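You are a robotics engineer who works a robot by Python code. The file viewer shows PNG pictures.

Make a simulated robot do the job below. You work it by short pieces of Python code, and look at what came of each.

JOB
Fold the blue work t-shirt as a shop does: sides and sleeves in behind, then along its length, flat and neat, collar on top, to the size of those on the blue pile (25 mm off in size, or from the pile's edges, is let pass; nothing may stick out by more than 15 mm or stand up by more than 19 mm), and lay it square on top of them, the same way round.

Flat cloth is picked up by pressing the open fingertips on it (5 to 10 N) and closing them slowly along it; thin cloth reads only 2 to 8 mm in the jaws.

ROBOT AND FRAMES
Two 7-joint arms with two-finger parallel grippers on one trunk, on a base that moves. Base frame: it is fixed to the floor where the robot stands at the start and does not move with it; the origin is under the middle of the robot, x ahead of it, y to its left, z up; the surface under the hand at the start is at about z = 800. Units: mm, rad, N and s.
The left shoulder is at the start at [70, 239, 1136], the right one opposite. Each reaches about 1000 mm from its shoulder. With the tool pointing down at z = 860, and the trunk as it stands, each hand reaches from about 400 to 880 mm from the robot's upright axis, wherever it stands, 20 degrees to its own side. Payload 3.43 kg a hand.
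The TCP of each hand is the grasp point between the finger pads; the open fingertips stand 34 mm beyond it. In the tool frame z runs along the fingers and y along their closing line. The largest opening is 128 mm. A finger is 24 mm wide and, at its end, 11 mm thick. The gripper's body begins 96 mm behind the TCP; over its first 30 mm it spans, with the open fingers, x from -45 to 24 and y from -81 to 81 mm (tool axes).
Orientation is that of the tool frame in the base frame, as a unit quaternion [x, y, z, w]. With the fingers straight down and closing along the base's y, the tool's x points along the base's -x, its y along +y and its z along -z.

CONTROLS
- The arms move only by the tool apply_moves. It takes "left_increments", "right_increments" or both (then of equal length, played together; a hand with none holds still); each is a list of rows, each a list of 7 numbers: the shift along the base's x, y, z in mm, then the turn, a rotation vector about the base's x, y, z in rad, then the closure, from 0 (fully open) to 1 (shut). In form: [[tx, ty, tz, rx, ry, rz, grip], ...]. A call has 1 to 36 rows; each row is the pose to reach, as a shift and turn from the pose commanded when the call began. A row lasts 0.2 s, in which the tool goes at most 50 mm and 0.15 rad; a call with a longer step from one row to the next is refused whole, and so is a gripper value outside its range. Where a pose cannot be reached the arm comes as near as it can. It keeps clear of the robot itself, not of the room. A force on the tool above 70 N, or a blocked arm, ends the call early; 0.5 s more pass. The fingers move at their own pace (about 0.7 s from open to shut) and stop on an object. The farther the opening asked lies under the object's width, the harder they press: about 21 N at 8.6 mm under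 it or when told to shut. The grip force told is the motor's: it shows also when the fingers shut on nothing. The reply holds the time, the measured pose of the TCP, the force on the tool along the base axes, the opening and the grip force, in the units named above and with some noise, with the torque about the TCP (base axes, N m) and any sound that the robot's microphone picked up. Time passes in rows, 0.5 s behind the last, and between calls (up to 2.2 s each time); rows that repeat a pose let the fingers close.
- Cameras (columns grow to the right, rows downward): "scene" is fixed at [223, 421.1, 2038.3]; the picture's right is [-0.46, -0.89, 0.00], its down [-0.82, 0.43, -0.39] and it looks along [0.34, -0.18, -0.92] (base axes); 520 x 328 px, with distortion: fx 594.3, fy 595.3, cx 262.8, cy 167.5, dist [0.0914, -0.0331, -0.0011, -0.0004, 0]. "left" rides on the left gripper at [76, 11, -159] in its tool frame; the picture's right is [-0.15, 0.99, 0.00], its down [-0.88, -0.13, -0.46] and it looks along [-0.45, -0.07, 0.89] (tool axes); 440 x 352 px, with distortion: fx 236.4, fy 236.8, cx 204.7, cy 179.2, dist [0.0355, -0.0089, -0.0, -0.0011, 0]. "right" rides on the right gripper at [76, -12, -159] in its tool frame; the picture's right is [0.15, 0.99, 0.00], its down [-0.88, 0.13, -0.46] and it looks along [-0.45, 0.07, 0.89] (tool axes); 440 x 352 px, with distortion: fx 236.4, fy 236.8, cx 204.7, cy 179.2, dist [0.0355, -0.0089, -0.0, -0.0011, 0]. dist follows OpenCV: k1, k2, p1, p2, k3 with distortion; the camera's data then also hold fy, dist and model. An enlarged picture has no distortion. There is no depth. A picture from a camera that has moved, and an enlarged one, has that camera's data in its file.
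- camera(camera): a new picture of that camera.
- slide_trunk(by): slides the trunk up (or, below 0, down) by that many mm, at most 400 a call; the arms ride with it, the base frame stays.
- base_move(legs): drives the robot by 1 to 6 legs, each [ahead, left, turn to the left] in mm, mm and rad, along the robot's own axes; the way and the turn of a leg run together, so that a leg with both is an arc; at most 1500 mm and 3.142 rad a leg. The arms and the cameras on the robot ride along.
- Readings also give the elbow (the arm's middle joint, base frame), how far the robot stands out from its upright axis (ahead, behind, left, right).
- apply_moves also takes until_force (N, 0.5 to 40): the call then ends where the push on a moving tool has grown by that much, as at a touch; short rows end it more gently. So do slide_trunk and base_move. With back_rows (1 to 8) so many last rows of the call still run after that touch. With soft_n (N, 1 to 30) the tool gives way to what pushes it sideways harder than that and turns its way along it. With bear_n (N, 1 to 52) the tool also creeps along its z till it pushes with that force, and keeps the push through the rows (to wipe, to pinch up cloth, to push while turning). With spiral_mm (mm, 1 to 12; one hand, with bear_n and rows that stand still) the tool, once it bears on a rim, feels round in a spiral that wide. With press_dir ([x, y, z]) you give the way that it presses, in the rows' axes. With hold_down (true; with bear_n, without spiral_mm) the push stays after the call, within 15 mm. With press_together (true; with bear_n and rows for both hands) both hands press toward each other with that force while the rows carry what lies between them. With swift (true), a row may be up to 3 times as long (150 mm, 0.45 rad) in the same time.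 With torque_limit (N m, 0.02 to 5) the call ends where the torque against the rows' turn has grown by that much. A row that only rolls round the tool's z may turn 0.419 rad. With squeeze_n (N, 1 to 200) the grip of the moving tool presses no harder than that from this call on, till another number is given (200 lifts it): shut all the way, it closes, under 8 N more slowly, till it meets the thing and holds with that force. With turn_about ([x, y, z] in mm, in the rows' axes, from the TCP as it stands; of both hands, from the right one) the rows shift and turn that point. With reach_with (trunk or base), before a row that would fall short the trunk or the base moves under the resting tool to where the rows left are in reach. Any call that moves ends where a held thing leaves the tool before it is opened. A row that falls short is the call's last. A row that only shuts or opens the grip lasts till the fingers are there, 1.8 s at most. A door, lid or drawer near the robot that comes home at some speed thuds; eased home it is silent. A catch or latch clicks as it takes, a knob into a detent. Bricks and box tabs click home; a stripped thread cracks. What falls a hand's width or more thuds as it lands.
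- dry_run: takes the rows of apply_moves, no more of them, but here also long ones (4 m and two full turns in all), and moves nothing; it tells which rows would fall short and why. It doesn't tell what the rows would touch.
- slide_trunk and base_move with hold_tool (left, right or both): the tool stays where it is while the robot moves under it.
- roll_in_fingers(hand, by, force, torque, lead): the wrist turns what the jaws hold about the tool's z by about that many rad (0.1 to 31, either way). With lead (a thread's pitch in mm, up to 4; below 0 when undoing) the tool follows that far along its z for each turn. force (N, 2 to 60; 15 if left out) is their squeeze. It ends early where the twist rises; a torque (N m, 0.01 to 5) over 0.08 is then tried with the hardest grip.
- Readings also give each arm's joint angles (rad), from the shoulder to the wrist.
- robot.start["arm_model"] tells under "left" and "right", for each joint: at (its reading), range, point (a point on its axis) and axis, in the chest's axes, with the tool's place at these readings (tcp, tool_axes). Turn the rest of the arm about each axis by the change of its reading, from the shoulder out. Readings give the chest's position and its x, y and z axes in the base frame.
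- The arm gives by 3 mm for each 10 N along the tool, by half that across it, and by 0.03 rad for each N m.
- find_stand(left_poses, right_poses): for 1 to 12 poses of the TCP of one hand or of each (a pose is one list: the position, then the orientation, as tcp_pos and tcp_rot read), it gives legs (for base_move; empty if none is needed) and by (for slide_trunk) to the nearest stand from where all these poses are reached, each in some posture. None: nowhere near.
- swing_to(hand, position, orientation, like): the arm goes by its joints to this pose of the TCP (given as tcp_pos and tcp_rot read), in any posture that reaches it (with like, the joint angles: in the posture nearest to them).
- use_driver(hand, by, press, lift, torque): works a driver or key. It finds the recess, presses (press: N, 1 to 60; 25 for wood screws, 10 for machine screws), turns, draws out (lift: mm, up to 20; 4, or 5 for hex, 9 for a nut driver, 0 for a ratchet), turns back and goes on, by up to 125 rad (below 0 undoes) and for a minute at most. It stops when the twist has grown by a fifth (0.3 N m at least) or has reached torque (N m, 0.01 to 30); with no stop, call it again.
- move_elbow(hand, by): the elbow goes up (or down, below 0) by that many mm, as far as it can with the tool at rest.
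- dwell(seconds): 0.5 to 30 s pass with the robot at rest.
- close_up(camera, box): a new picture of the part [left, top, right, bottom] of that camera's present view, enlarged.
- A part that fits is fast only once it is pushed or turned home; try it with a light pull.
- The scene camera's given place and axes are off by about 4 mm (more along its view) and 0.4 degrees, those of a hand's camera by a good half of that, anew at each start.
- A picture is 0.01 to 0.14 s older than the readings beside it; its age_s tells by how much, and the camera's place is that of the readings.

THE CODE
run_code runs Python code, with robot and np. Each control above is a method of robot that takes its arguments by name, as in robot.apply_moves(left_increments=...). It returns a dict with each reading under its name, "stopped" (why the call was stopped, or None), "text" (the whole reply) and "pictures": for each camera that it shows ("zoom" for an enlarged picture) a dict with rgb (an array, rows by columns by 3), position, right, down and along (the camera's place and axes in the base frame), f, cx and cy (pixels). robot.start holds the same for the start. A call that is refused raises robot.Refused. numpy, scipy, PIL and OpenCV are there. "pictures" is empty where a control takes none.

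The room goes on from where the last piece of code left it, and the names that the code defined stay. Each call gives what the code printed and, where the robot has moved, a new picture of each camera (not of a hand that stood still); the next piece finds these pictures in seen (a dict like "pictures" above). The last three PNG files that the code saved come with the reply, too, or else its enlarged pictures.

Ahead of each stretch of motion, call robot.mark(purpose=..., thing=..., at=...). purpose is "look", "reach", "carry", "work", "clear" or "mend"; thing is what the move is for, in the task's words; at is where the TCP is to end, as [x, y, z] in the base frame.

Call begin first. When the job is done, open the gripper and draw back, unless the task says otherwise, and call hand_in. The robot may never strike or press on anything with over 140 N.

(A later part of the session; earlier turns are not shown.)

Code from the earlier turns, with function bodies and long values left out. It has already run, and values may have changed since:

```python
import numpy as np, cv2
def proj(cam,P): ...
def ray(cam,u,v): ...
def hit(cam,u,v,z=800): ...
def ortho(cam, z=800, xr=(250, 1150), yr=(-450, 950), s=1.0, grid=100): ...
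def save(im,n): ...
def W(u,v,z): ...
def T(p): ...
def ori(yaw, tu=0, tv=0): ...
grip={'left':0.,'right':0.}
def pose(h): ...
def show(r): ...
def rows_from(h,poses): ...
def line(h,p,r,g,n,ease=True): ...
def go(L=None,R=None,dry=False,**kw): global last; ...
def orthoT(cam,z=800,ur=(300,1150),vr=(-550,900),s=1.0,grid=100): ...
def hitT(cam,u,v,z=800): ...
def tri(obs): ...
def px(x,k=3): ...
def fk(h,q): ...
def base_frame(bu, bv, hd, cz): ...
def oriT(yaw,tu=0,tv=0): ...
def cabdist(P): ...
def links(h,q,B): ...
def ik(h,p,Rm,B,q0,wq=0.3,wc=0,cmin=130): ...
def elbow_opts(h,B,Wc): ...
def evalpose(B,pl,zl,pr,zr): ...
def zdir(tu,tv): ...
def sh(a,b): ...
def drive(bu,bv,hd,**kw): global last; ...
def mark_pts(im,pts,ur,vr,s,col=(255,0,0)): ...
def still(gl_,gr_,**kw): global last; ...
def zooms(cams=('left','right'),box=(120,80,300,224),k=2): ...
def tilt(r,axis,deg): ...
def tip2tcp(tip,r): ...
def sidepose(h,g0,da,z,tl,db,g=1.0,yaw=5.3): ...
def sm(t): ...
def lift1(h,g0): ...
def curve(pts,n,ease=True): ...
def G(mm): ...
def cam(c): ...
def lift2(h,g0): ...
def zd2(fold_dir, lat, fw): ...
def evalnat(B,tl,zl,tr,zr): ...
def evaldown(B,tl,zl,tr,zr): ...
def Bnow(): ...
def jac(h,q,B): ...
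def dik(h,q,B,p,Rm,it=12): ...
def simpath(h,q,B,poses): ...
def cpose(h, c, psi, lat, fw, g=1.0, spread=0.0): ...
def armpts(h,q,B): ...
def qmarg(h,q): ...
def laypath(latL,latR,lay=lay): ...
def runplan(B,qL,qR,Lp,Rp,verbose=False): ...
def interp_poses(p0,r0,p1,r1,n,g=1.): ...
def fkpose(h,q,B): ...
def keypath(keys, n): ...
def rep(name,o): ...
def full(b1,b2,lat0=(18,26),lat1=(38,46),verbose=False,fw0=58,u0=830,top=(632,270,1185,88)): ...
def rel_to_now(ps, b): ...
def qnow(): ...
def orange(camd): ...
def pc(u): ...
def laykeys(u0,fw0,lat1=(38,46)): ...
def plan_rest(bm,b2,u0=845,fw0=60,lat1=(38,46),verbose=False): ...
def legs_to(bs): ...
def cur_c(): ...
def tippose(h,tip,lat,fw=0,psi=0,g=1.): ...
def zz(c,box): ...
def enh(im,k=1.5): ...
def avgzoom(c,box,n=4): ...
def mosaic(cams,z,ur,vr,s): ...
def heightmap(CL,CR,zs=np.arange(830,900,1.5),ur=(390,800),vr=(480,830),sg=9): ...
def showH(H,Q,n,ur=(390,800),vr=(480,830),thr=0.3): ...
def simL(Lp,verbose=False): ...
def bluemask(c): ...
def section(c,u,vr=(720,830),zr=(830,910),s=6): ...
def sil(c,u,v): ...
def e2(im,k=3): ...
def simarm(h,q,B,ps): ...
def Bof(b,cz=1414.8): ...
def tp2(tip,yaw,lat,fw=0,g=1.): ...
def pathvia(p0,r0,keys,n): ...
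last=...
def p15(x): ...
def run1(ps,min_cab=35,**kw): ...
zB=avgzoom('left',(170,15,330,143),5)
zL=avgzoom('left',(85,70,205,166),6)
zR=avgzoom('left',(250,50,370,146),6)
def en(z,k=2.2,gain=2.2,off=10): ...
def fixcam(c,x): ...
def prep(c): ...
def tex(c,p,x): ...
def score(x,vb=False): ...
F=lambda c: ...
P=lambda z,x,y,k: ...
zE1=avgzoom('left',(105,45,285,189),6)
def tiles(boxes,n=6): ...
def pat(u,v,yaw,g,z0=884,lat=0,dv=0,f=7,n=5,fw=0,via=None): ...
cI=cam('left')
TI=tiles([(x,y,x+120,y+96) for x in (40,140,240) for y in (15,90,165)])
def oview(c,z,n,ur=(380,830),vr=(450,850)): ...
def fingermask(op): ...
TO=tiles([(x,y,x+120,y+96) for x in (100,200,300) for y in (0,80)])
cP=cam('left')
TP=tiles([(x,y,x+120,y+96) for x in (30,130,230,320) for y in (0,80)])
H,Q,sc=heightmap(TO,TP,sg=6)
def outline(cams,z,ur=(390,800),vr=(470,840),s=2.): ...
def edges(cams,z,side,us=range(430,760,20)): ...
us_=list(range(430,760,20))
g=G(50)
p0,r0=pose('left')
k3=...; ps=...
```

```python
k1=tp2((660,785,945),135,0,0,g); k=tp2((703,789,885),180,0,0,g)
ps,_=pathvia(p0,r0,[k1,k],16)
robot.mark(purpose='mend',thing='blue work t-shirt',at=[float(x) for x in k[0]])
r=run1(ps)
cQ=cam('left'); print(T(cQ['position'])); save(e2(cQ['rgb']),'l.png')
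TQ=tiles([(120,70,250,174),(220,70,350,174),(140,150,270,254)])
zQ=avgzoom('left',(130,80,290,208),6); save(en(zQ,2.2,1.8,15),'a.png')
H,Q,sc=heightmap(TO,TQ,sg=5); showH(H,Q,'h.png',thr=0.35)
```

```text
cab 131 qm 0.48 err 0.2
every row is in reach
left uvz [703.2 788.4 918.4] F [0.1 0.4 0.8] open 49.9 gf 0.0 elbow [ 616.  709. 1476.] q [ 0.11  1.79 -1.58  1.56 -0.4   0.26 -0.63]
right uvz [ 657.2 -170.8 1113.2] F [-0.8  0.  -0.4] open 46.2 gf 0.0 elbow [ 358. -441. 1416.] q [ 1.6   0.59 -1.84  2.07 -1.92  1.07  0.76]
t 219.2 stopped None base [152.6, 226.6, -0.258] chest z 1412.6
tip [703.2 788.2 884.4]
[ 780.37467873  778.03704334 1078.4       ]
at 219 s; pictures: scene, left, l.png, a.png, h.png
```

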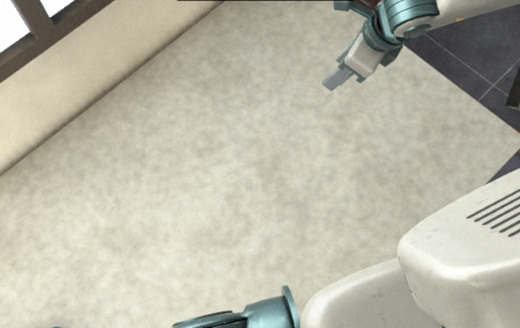

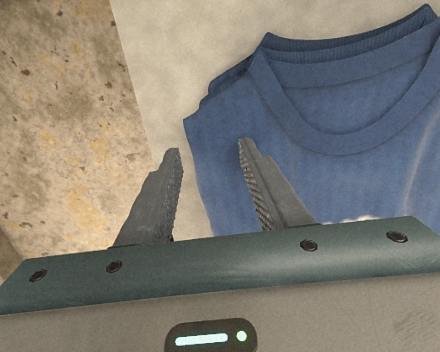

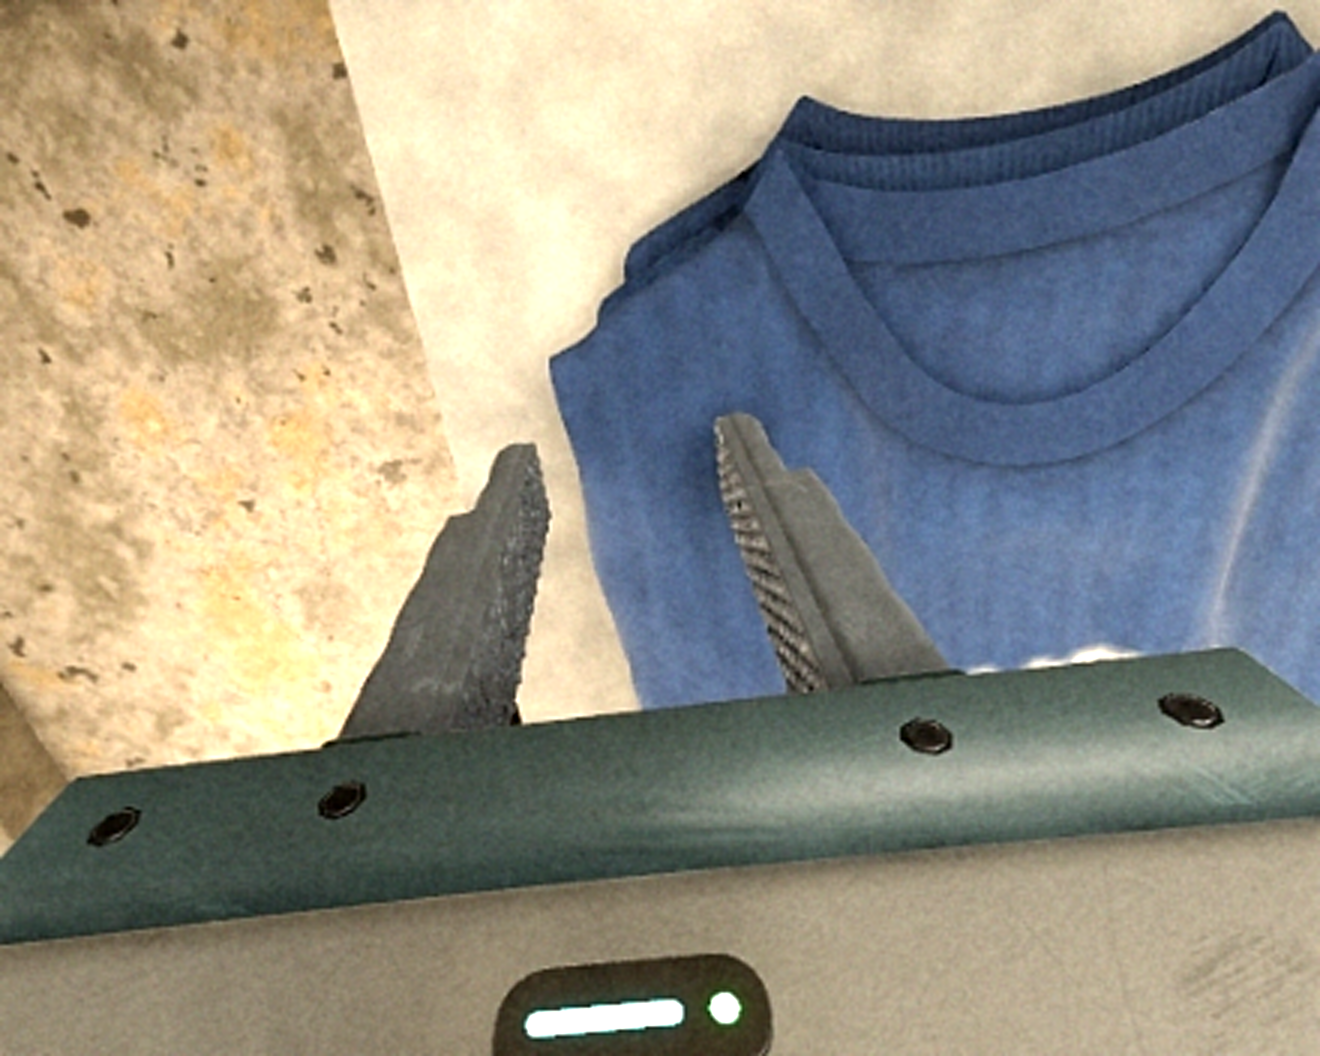

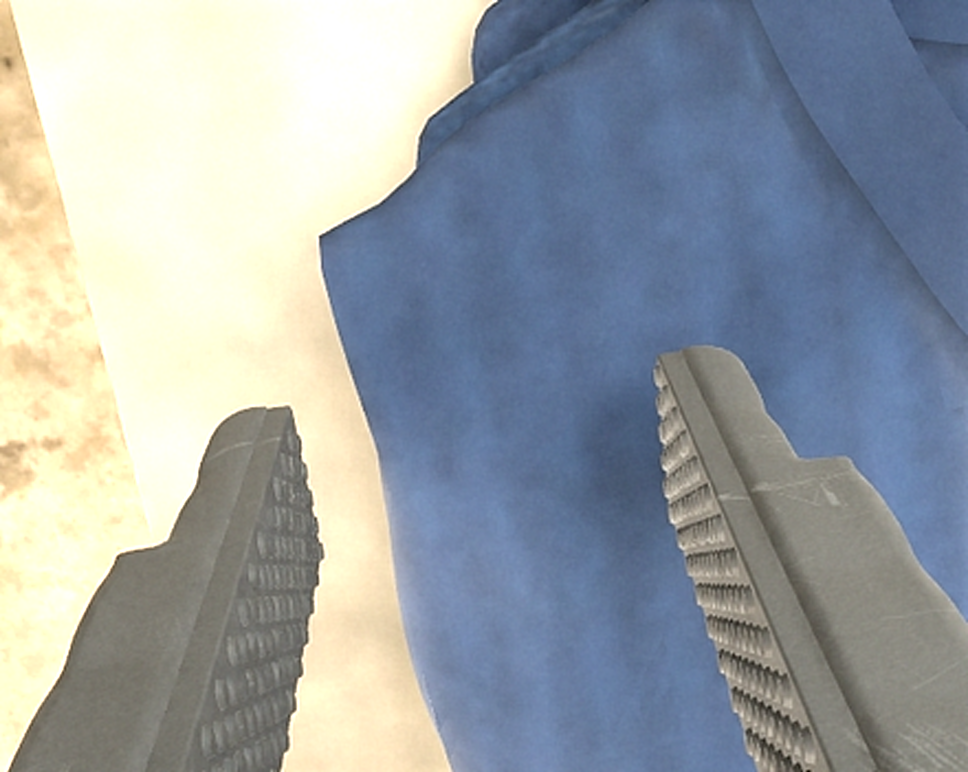

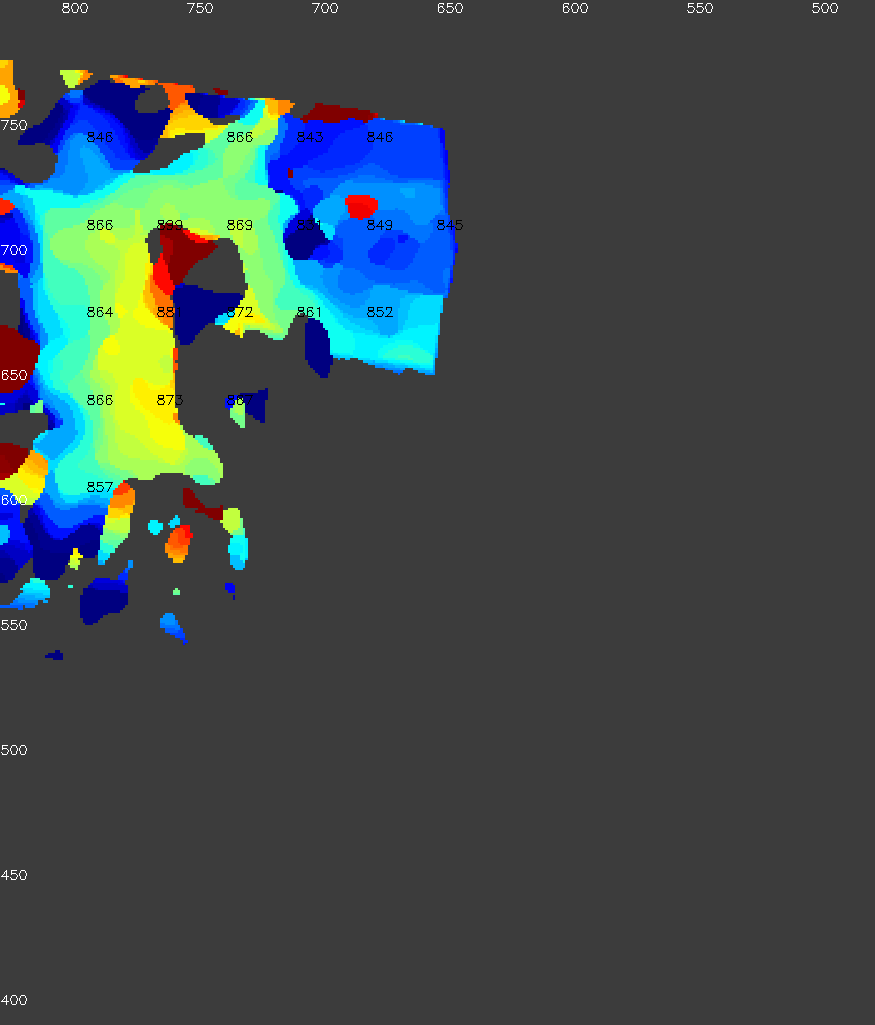

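```python
k=tp2((703,789,885),180,0,0,g); k2=tp2((703,789,845),180,0,0,g)
robot.mark(purpose='mend',thing='blue work t-shirt',at=[float(x) for x in k2[0]])
ps2=[(k[0]+(k2[0]-k[0])*i/10,k[1],g) for i in range(1,11)]
r=go(ps2,until_force=4); p,rr=pose('left'); tip=T(p+34*rr.apply([0,0,1])); print('tip',tip.round(1))
c1=cam('left')
zt=tip[2]
ops=np.linspace(50,22,8)[1:]
ps=[tp2((703,764+o/2,zt+0.3),180,0,0,G(o)) for o in ops]
r=go(ps); p,rr=pose('left'); print('tip',T(p+34*rr.apply([0,0,1])).round(1))
c2=cam('left'); save(np.vstack([e2(c1['rgb'])[200:700],e2(c2['rgb'])[200:700]]),'l.png')
zQ=avgzoom('left',(140,90,280,202),6); save(en(zQ,2.2,1.8,15),'a.png')
```

```text
left uvz [703.7 789.9 884. ] F [-0.1  1.   4.2] open 49.9 gf 0.0 elbow [ 622.  709. 1442.] q [ 0.09  1.72 -1.57  1.49 -0.41  0.24 -0.62]
right uvz [ 657.2 -170.5 1113.1] F [-0.8 -0.3 -0.6] open 46.2 gf 0.0 elbow [ 358. -441. 1416.] q [ 1.6   0.58 -1.84  2.07 -1.92  1.07  0.76]
t 221.9 stopped stopped in row 10 (left hand): the force on the tool changed by as much as was asked; the commanded pose now lies on the row's line, as far along as the tool got base [152.6, 226.6, -0.256] chest z 1412.6
tip [703.6 790.  850. ]
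left uvz [702.4 776.2 884.8] F [0.7 2.3 3. ] open 21.8 gf 0.8 elbow [ 623.  708. 1447.] q [ 0.04  1.73 -1.52  1.54 -0.46  0.2  -0.56]
right uvz [ 657.1 -170.7 1113.3] F [-0.8 -0.3 -0.6] open 46.2 gf 0.0 elbow [ 358. -441. 1416.] q [ 1.6   0.58 -1.84  2.07 -1.92  1.07  0.76]
t 224.7 stopped None base [152.6, 226.6, -0.256] chest z 1412.6
tip [702.6 776.2 850.8]
at 230 s; pictures: scene, left, l.png, a.png
```

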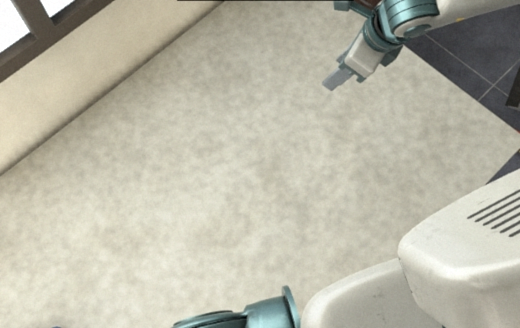

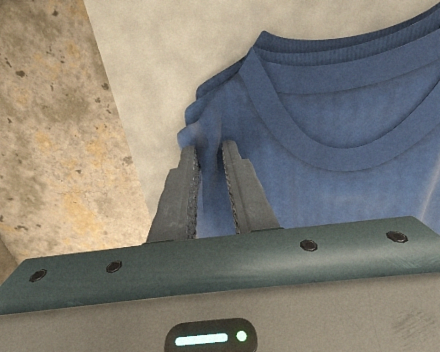

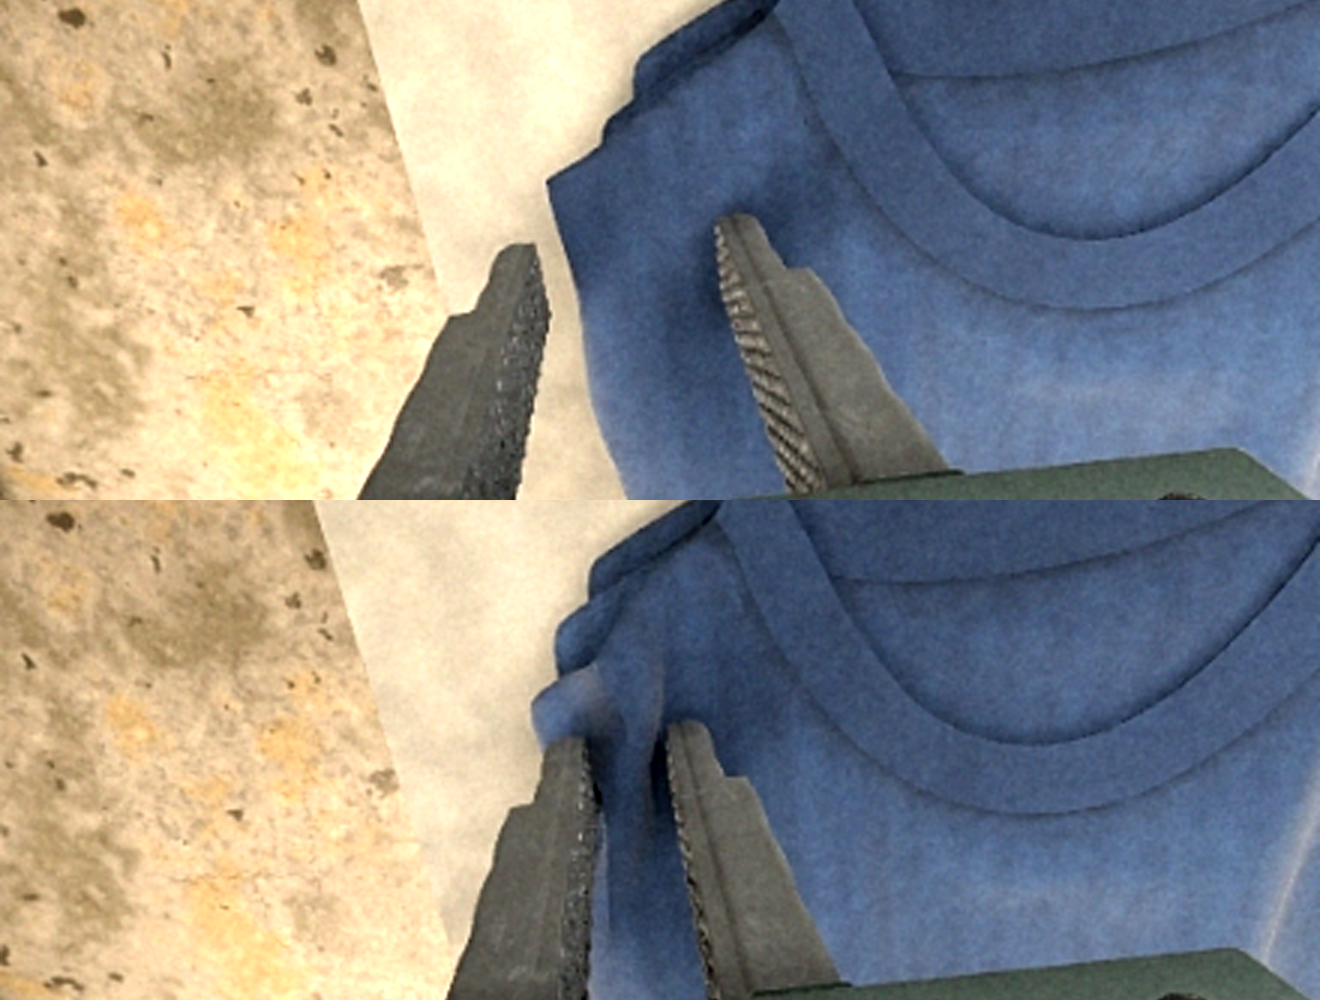

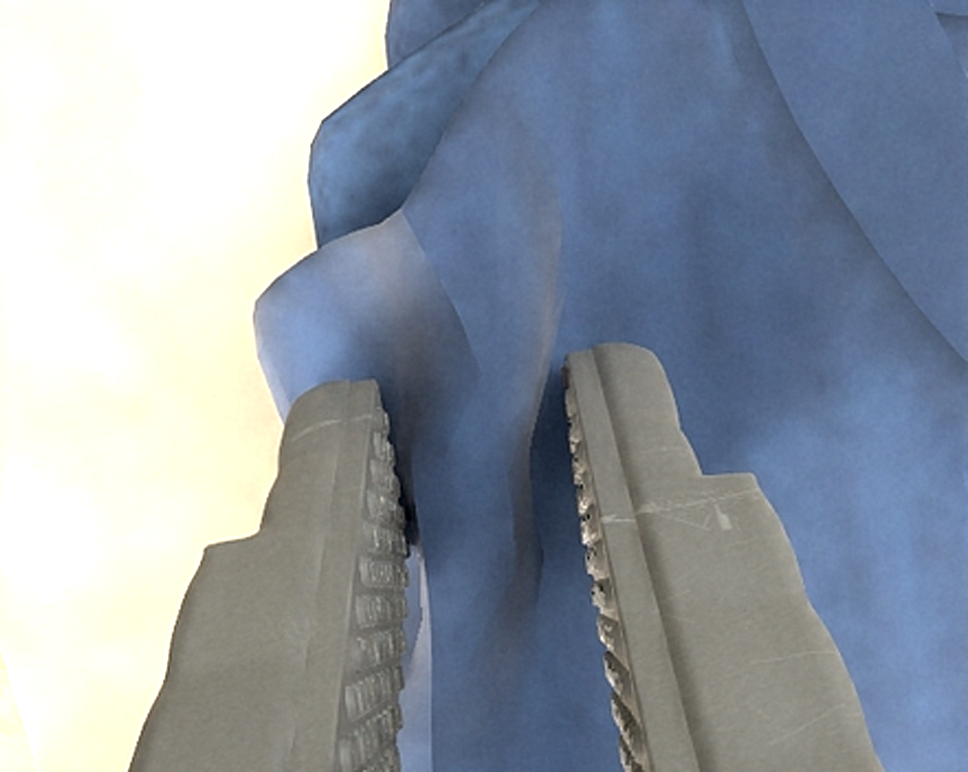

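```python
print(pose('left')[0],grip['left'],last['stopped'])
ops=[18,14,10,6,3]
ps=[tp2((703,764+max(o,5)/2,850.8),180,0,0,G(o)) for o in ops]+[tp2((703,766.5,851.5),180,0,0,1.0)]*2
robot.mark(purpose='mend',thing='blue work t-shirt',at=[float(x) for x in ps[-1][0]])
r=go(ps); p,rr=pose('left'); print('tip',T(p+34*rr.apply([0,0,1])).round(1))
c2=cam('left'); save(e2(c2['rgb']),'l.png')
zQ=avgzoom('left',(140,90,280,202),6); save(en(zQ,2.2,1.8,15),'a.png')
```

```text
[444.8 947.7 884.8] 0.828125 None
left uvz [702.7 766.6 885.9] F [1.  2.5 3.6] open 4.6 gf 20.8 elbow [ 628.  704. 1451.] q [-0.05  1.74 -1.44  1.57 -0.54  0.17 -0.47]
right uvz [ 657.1 -170.9 1113.2] F [-0.7 -0.3 -0.7] open 46.2 gf 0.1 elbow [ 358. -441. 1416.] q [ 1.6   0.58 -1.84  2.07 -1.92  1.07  0.76]
t 233.0 stopped None base [152.6, 226.6, -0.258] chest z 1412.6
tip [702.9 766.9 851.9]
at 235 s; pictures: scene, left, l.png, a.png
```

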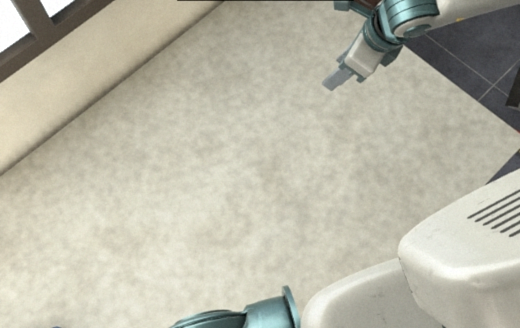

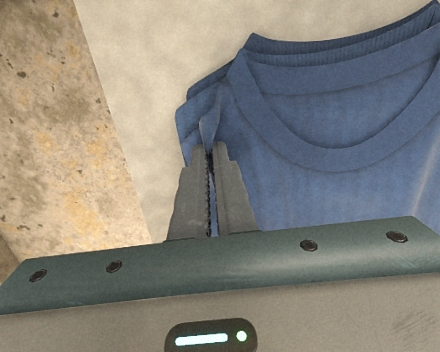

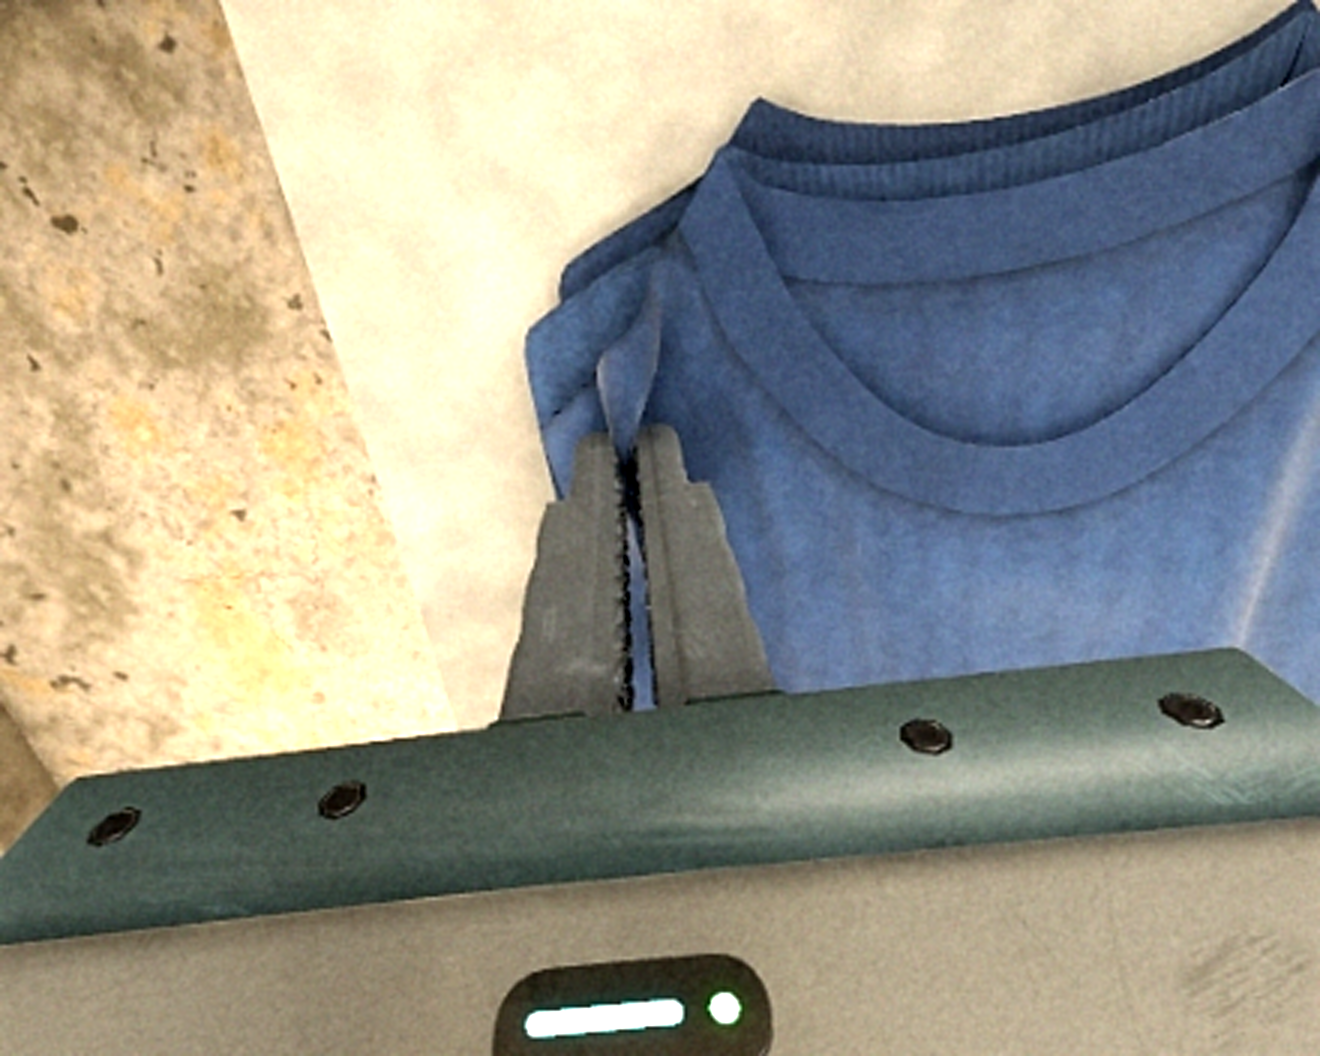

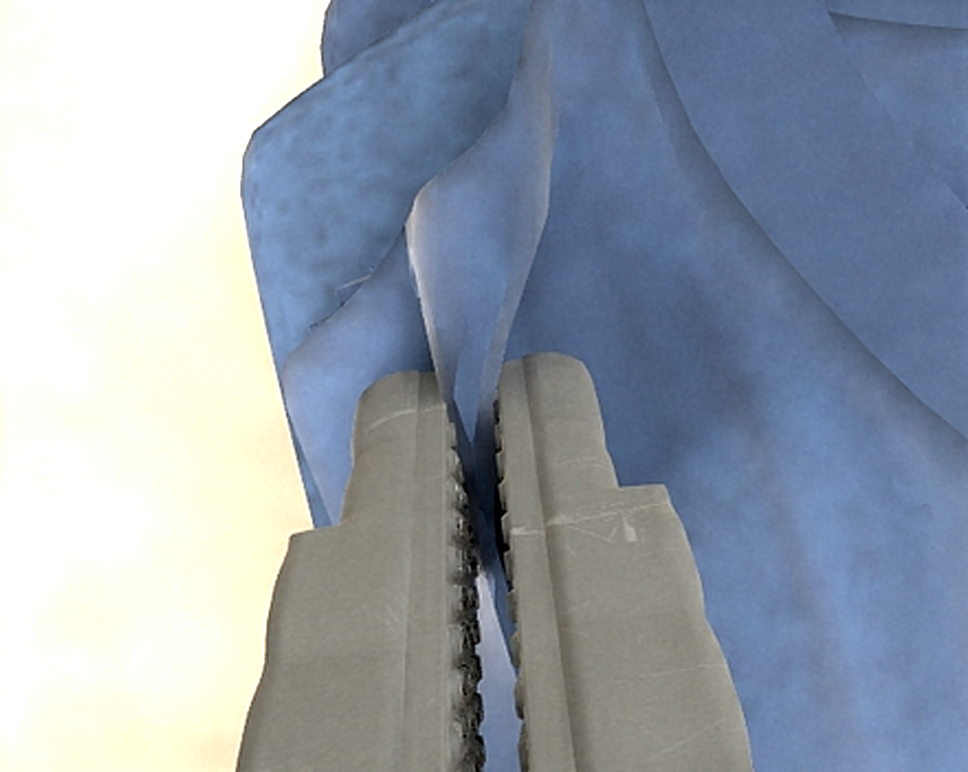

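```python
p0,r0=pose('left')
ps=[]
for i in range(1,11):
    s=sm(i/10); ps.append(tp2((703,766.7+1.5*s,851.9+9*min(1,s*1.3)),180,-35*s,0,1.0))
robot.mark(purpose='mend',thing='blue work t-shirt',at=[float(x) for x in ps[-1][0]])
r=run1(ps)
cR=cam('left'); print(T(cR['position'])); save(e2(cR['rgb']),'l.png')
zQ=avgzoom('left',(130,90,290,218),6); save(en(zQ,2.2,1.8,15),'a.png')
```

```text
cab 181 qm 0.38 err 0.1
every row is in reach
left uvz [703.4 786.5 887. ] F [1.1 2.9 2.1] open 4.4 gf 20.8 elbow [ 625.  699. 1330.] q [ 0.26  1.45 -2.08  0.82  0.58  1.26 -1.4 ]
right uvz [ 657.1 -170.7 1113.3] F [-0.7 -0.2 -0.7] open 46.2 gf 0.1 elbow [ 358. -441. 1416.] q [ 1.6   0.59 -1.84  2.07 -1.92  1.07  0.76]
t 237.2 stopped None base [152.6, 226.6, -0.258] chest z 1412.6
tip [703.3 767.  859.2]
[ 780.43422355  867.84376054 1024.7       ]
at 239 s; pictures: scene, left, l.png, a.png
```

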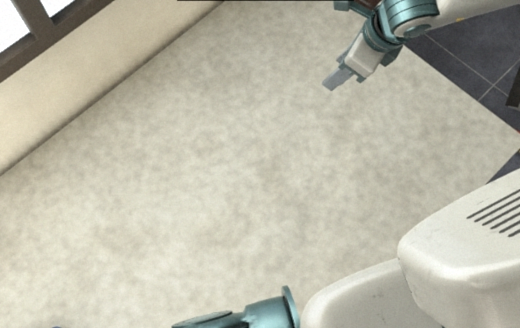

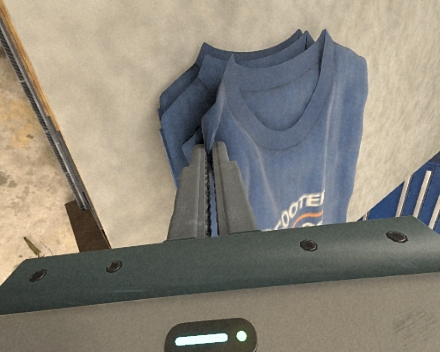

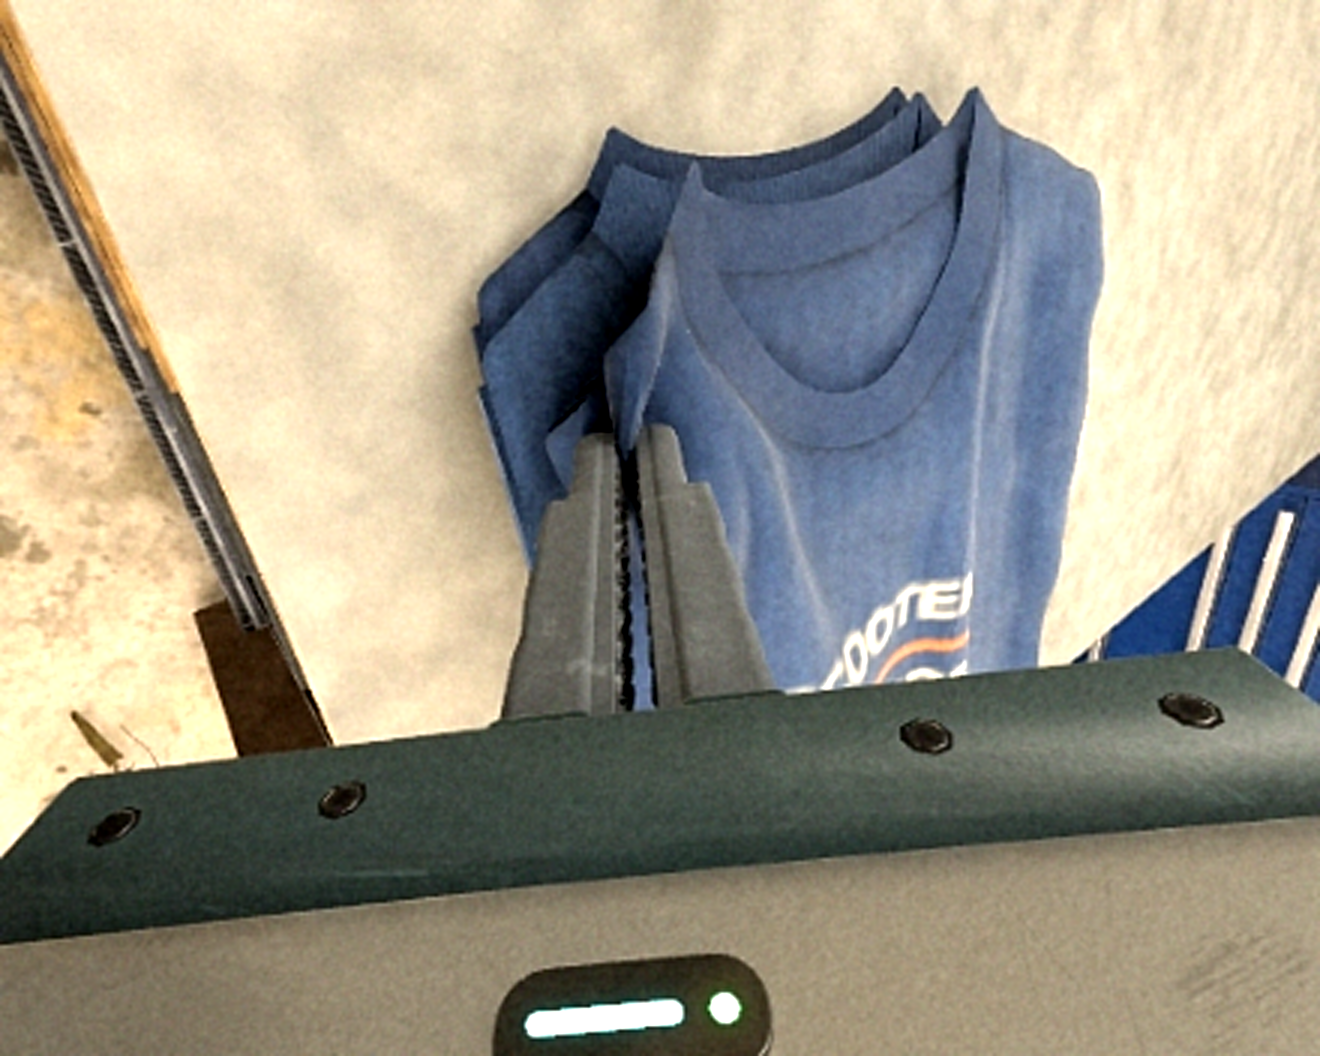

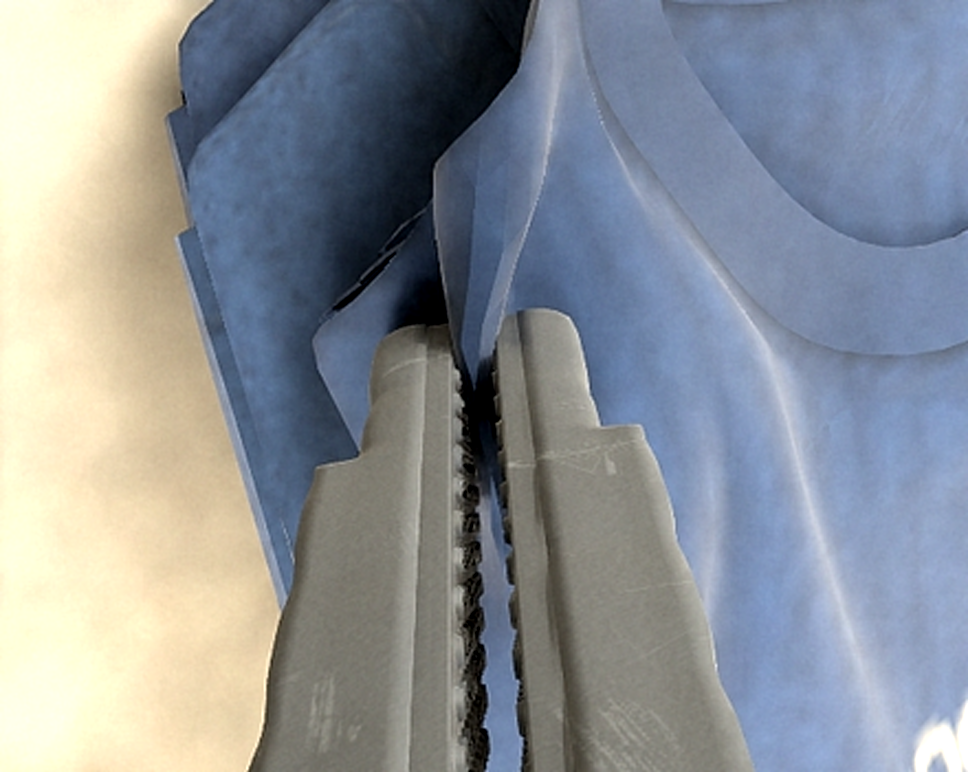

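```python
p0,r0=pose('left'); tz=r0.apply([0,0,1]); ty=r0.apply([0,1,0]); 
if ty[2]<0: ty=-ty
g=G(14)
ps=[(p0+ty*2.5,r0,G(9)),(p0+ty*4.5,r0,g),(p0+ty*4.5,r0,g)]
k1=(p0+ty*4.5-tz*24,r0,g); k2=tp2((703,795,900),180,-25,0,g)
pp,_=pathvia(p0+ty*4.5,r0,[k1,k2],7); ps+=pp
robot.mark(purpose='mend',thing='blue work t-shirt',at=[float(x) for x in ps[-1][0]])
r=run1(ps)
cS=cam('left'); print(T(cS['position'])); save(e2(cS['rgb']),'l.png')
zS=avgzoom('left',(140,70,320,214),6); save(en(zS,2.2,1.8,15),'a.png')
TS=tiles([(150,60,280,164),(170,140,300,244)])
```

```text
cab 184 qm 0.49 err 0.1
every row is in reach
left uvz [703.3 808.6 930.9] F [1.5 1.7 1.4] open 14.3 gf 0.1 elbow [ 612.  716. 1413.] q [ 0.35  1.65 -1.98  1.08  0.32  0.99 -1.3 ]
right uvz [ 657.1 -170.9 1113.2] F [-0.9 -0.2 -0.5] open 46.2 gf 0.0 elbow [ 358. -441. 1416.] q [ 1.6   0.59 -1.84  2.07 -1.92  1.07  0.76]
t 241.7 stopped None base [152.6, 226.6, -0.258] chest z 1412.6
tip [703.3 794.  900.2]
[ 780.68639753  866.61640228 1080.2       ]
at 242 s; pictures: scene, left, l.png, a.png
```

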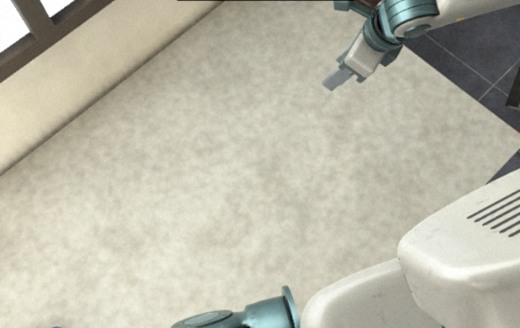

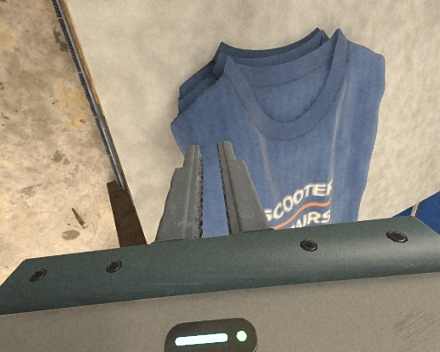

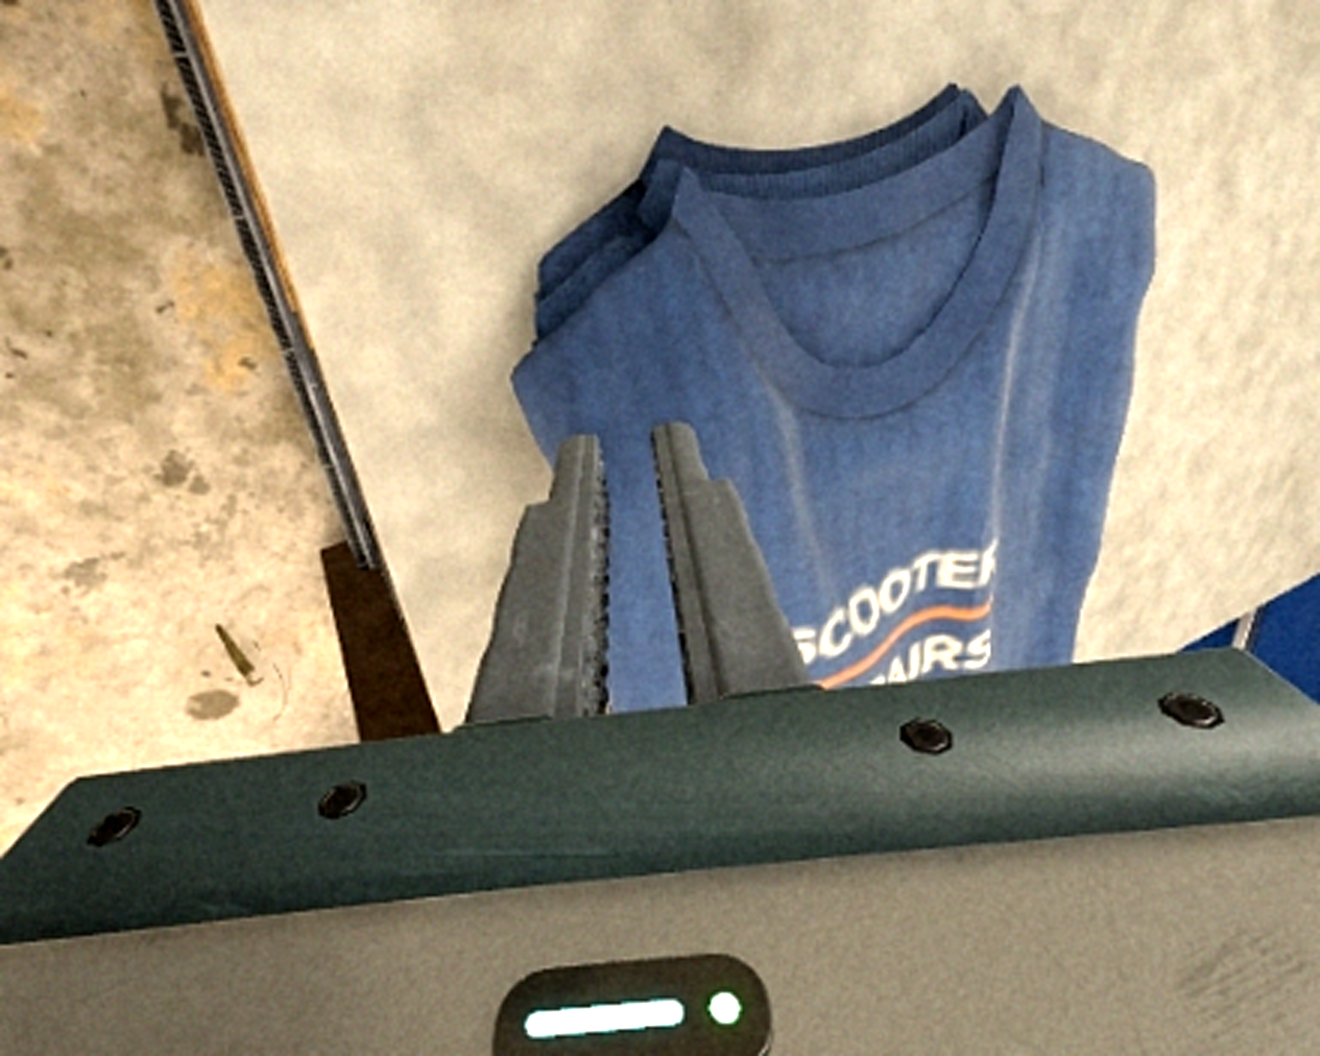

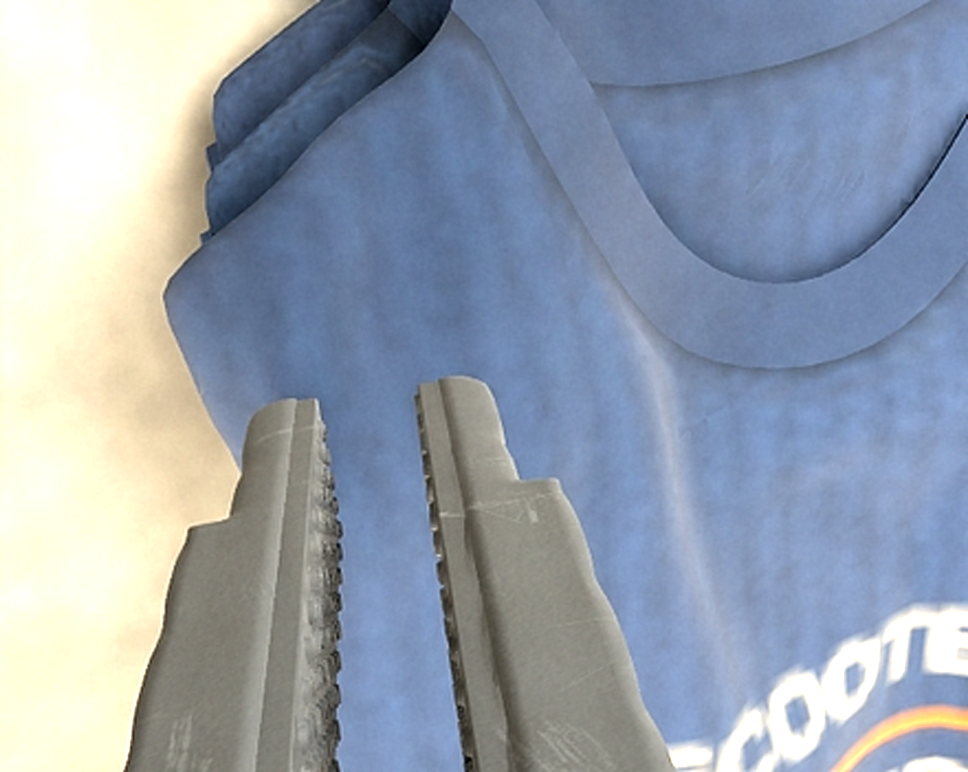

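```python
for z in (845,850,855,860): print(z,hitT(*P(zS,164,295,2.2),z).round(1),hitT(*P(zS,240,470,2.2),z).round(1))
oview(cS,855,'o.png')
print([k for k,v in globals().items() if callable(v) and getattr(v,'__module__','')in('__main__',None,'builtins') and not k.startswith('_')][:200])
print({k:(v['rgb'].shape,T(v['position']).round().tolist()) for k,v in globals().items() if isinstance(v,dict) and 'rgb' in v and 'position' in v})
```

```text
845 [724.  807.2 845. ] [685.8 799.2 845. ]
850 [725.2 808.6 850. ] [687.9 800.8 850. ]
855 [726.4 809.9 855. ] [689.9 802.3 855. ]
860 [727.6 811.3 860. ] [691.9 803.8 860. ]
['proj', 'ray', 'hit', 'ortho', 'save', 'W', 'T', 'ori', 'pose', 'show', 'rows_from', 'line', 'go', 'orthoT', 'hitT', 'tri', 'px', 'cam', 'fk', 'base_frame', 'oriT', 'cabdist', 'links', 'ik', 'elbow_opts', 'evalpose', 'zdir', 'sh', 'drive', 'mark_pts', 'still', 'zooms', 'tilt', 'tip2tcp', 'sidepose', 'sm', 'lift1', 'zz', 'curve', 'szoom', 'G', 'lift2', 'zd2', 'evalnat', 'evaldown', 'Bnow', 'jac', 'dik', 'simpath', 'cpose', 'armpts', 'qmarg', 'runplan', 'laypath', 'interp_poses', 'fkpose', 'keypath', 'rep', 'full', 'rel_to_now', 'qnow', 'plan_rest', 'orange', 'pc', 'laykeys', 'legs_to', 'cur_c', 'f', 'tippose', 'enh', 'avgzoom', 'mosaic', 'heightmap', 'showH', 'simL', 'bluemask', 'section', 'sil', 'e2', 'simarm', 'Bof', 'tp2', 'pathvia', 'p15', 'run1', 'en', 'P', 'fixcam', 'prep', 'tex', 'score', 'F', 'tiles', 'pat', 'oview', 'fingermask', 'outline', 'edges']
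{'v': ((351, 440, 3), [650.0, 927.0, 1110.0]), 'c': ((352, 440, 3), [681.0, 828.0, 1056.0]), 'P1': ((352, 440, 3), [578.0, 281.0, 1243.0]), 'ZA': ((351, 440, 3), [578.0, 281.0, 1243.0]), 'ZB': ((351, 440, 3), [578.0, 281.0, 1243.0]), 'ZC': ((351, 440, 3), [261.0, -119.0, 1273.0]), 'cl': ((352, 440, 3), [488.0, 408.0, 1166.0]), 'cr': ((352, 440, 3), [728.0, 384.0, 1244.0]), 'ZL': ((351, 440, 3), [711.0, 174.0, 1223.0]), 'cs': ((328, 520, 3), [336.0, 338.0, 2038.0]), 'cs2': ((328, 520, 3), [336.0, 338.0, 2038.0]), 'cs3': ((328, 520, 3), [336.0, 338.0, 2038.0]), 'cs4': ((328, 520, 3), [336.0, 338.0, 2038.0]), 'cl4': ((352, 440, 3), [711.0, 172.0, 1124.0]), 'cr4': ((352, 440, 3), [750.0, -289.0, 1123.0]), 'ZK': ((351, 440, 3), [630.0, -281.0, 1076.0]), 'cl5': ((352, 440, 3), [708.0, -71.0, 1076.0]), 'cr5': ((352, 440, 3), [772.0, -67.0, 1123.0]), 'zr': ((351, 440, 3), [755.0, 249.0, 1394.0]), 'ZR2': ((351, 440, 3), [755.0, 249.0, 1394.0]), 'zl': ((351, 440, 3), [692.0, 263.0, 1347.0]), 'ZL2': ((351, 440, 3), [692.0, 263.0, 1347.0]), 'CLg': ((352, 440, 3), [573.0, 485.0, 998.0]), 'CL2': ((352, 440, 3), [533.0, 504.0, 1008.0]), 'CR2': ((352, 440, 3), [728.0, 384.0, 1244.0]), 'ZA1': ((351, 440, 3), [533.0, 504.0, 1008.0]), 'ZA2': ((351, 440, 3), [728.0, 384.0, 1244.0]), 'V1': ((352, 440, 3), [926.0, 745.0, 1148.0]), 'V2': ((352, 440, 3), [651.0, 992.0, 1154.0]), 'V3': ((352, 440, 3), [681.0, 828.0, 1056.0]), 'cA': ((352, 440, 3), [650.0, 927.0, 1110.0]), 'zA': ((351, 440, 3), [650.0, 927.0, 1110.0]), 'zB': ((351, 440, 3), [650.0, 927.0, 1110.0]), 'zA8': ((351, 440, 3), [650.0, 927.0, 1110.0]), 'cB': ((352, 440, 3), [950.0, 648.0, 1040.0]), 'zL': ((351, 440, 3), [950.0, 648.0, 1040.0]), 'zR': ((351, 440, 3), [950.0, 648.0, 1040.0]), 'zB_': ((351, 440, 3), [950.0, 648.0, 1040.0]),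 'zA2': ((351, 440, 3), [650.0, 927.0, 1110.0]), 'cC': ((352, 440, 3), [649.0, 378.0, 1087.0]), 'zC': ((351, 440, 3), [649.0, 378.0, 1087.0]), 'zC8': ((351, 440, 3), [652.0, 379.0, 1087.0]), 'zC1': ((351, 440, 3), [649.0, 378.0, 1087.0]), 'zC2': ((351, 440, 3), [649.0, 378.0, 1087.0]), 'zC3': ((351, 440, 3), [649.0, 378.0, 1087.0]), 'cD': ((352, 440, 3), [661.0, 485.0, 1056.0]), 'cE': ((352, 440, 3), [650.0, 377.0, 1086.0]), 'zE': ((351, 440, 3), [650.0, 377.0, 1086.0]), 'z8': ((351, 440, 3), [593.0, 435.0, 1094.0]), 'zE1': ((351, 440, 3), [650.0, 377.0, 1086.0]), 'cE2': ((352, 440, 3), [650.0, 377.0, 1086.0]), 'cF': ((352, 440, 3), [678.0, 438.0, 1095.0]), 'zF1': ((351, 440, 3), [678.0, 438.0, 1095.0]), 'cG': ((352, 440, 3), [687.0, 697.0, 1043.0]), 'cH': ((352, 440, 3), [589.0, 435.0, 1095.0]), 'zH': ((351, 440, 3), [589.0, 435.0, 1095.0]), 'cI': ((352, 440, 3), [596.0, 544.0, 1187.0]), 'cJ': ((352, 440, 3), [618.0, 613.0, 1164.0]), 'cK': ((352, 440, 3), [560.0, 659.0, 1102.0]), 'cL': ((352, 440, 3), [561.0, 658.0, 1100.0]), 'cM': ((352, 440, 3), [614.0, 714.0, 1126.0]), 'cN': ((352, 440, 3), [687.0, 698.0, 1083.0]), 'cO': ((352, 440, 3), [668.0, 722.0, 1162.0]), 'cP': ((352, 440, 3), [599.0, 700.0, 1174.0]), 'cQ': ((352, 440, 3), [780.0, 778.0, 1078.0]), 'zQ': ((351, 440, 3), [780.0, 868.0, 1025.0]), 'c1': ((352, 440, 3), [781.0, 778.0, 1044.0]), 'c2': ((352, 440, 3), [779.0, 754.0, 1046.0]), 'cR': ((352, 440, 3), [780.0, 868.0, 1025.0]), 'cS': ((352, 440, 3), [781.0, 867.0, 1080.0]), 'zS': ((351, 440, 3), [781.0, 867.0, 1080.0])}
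at 242 s; pictures: o.png
```

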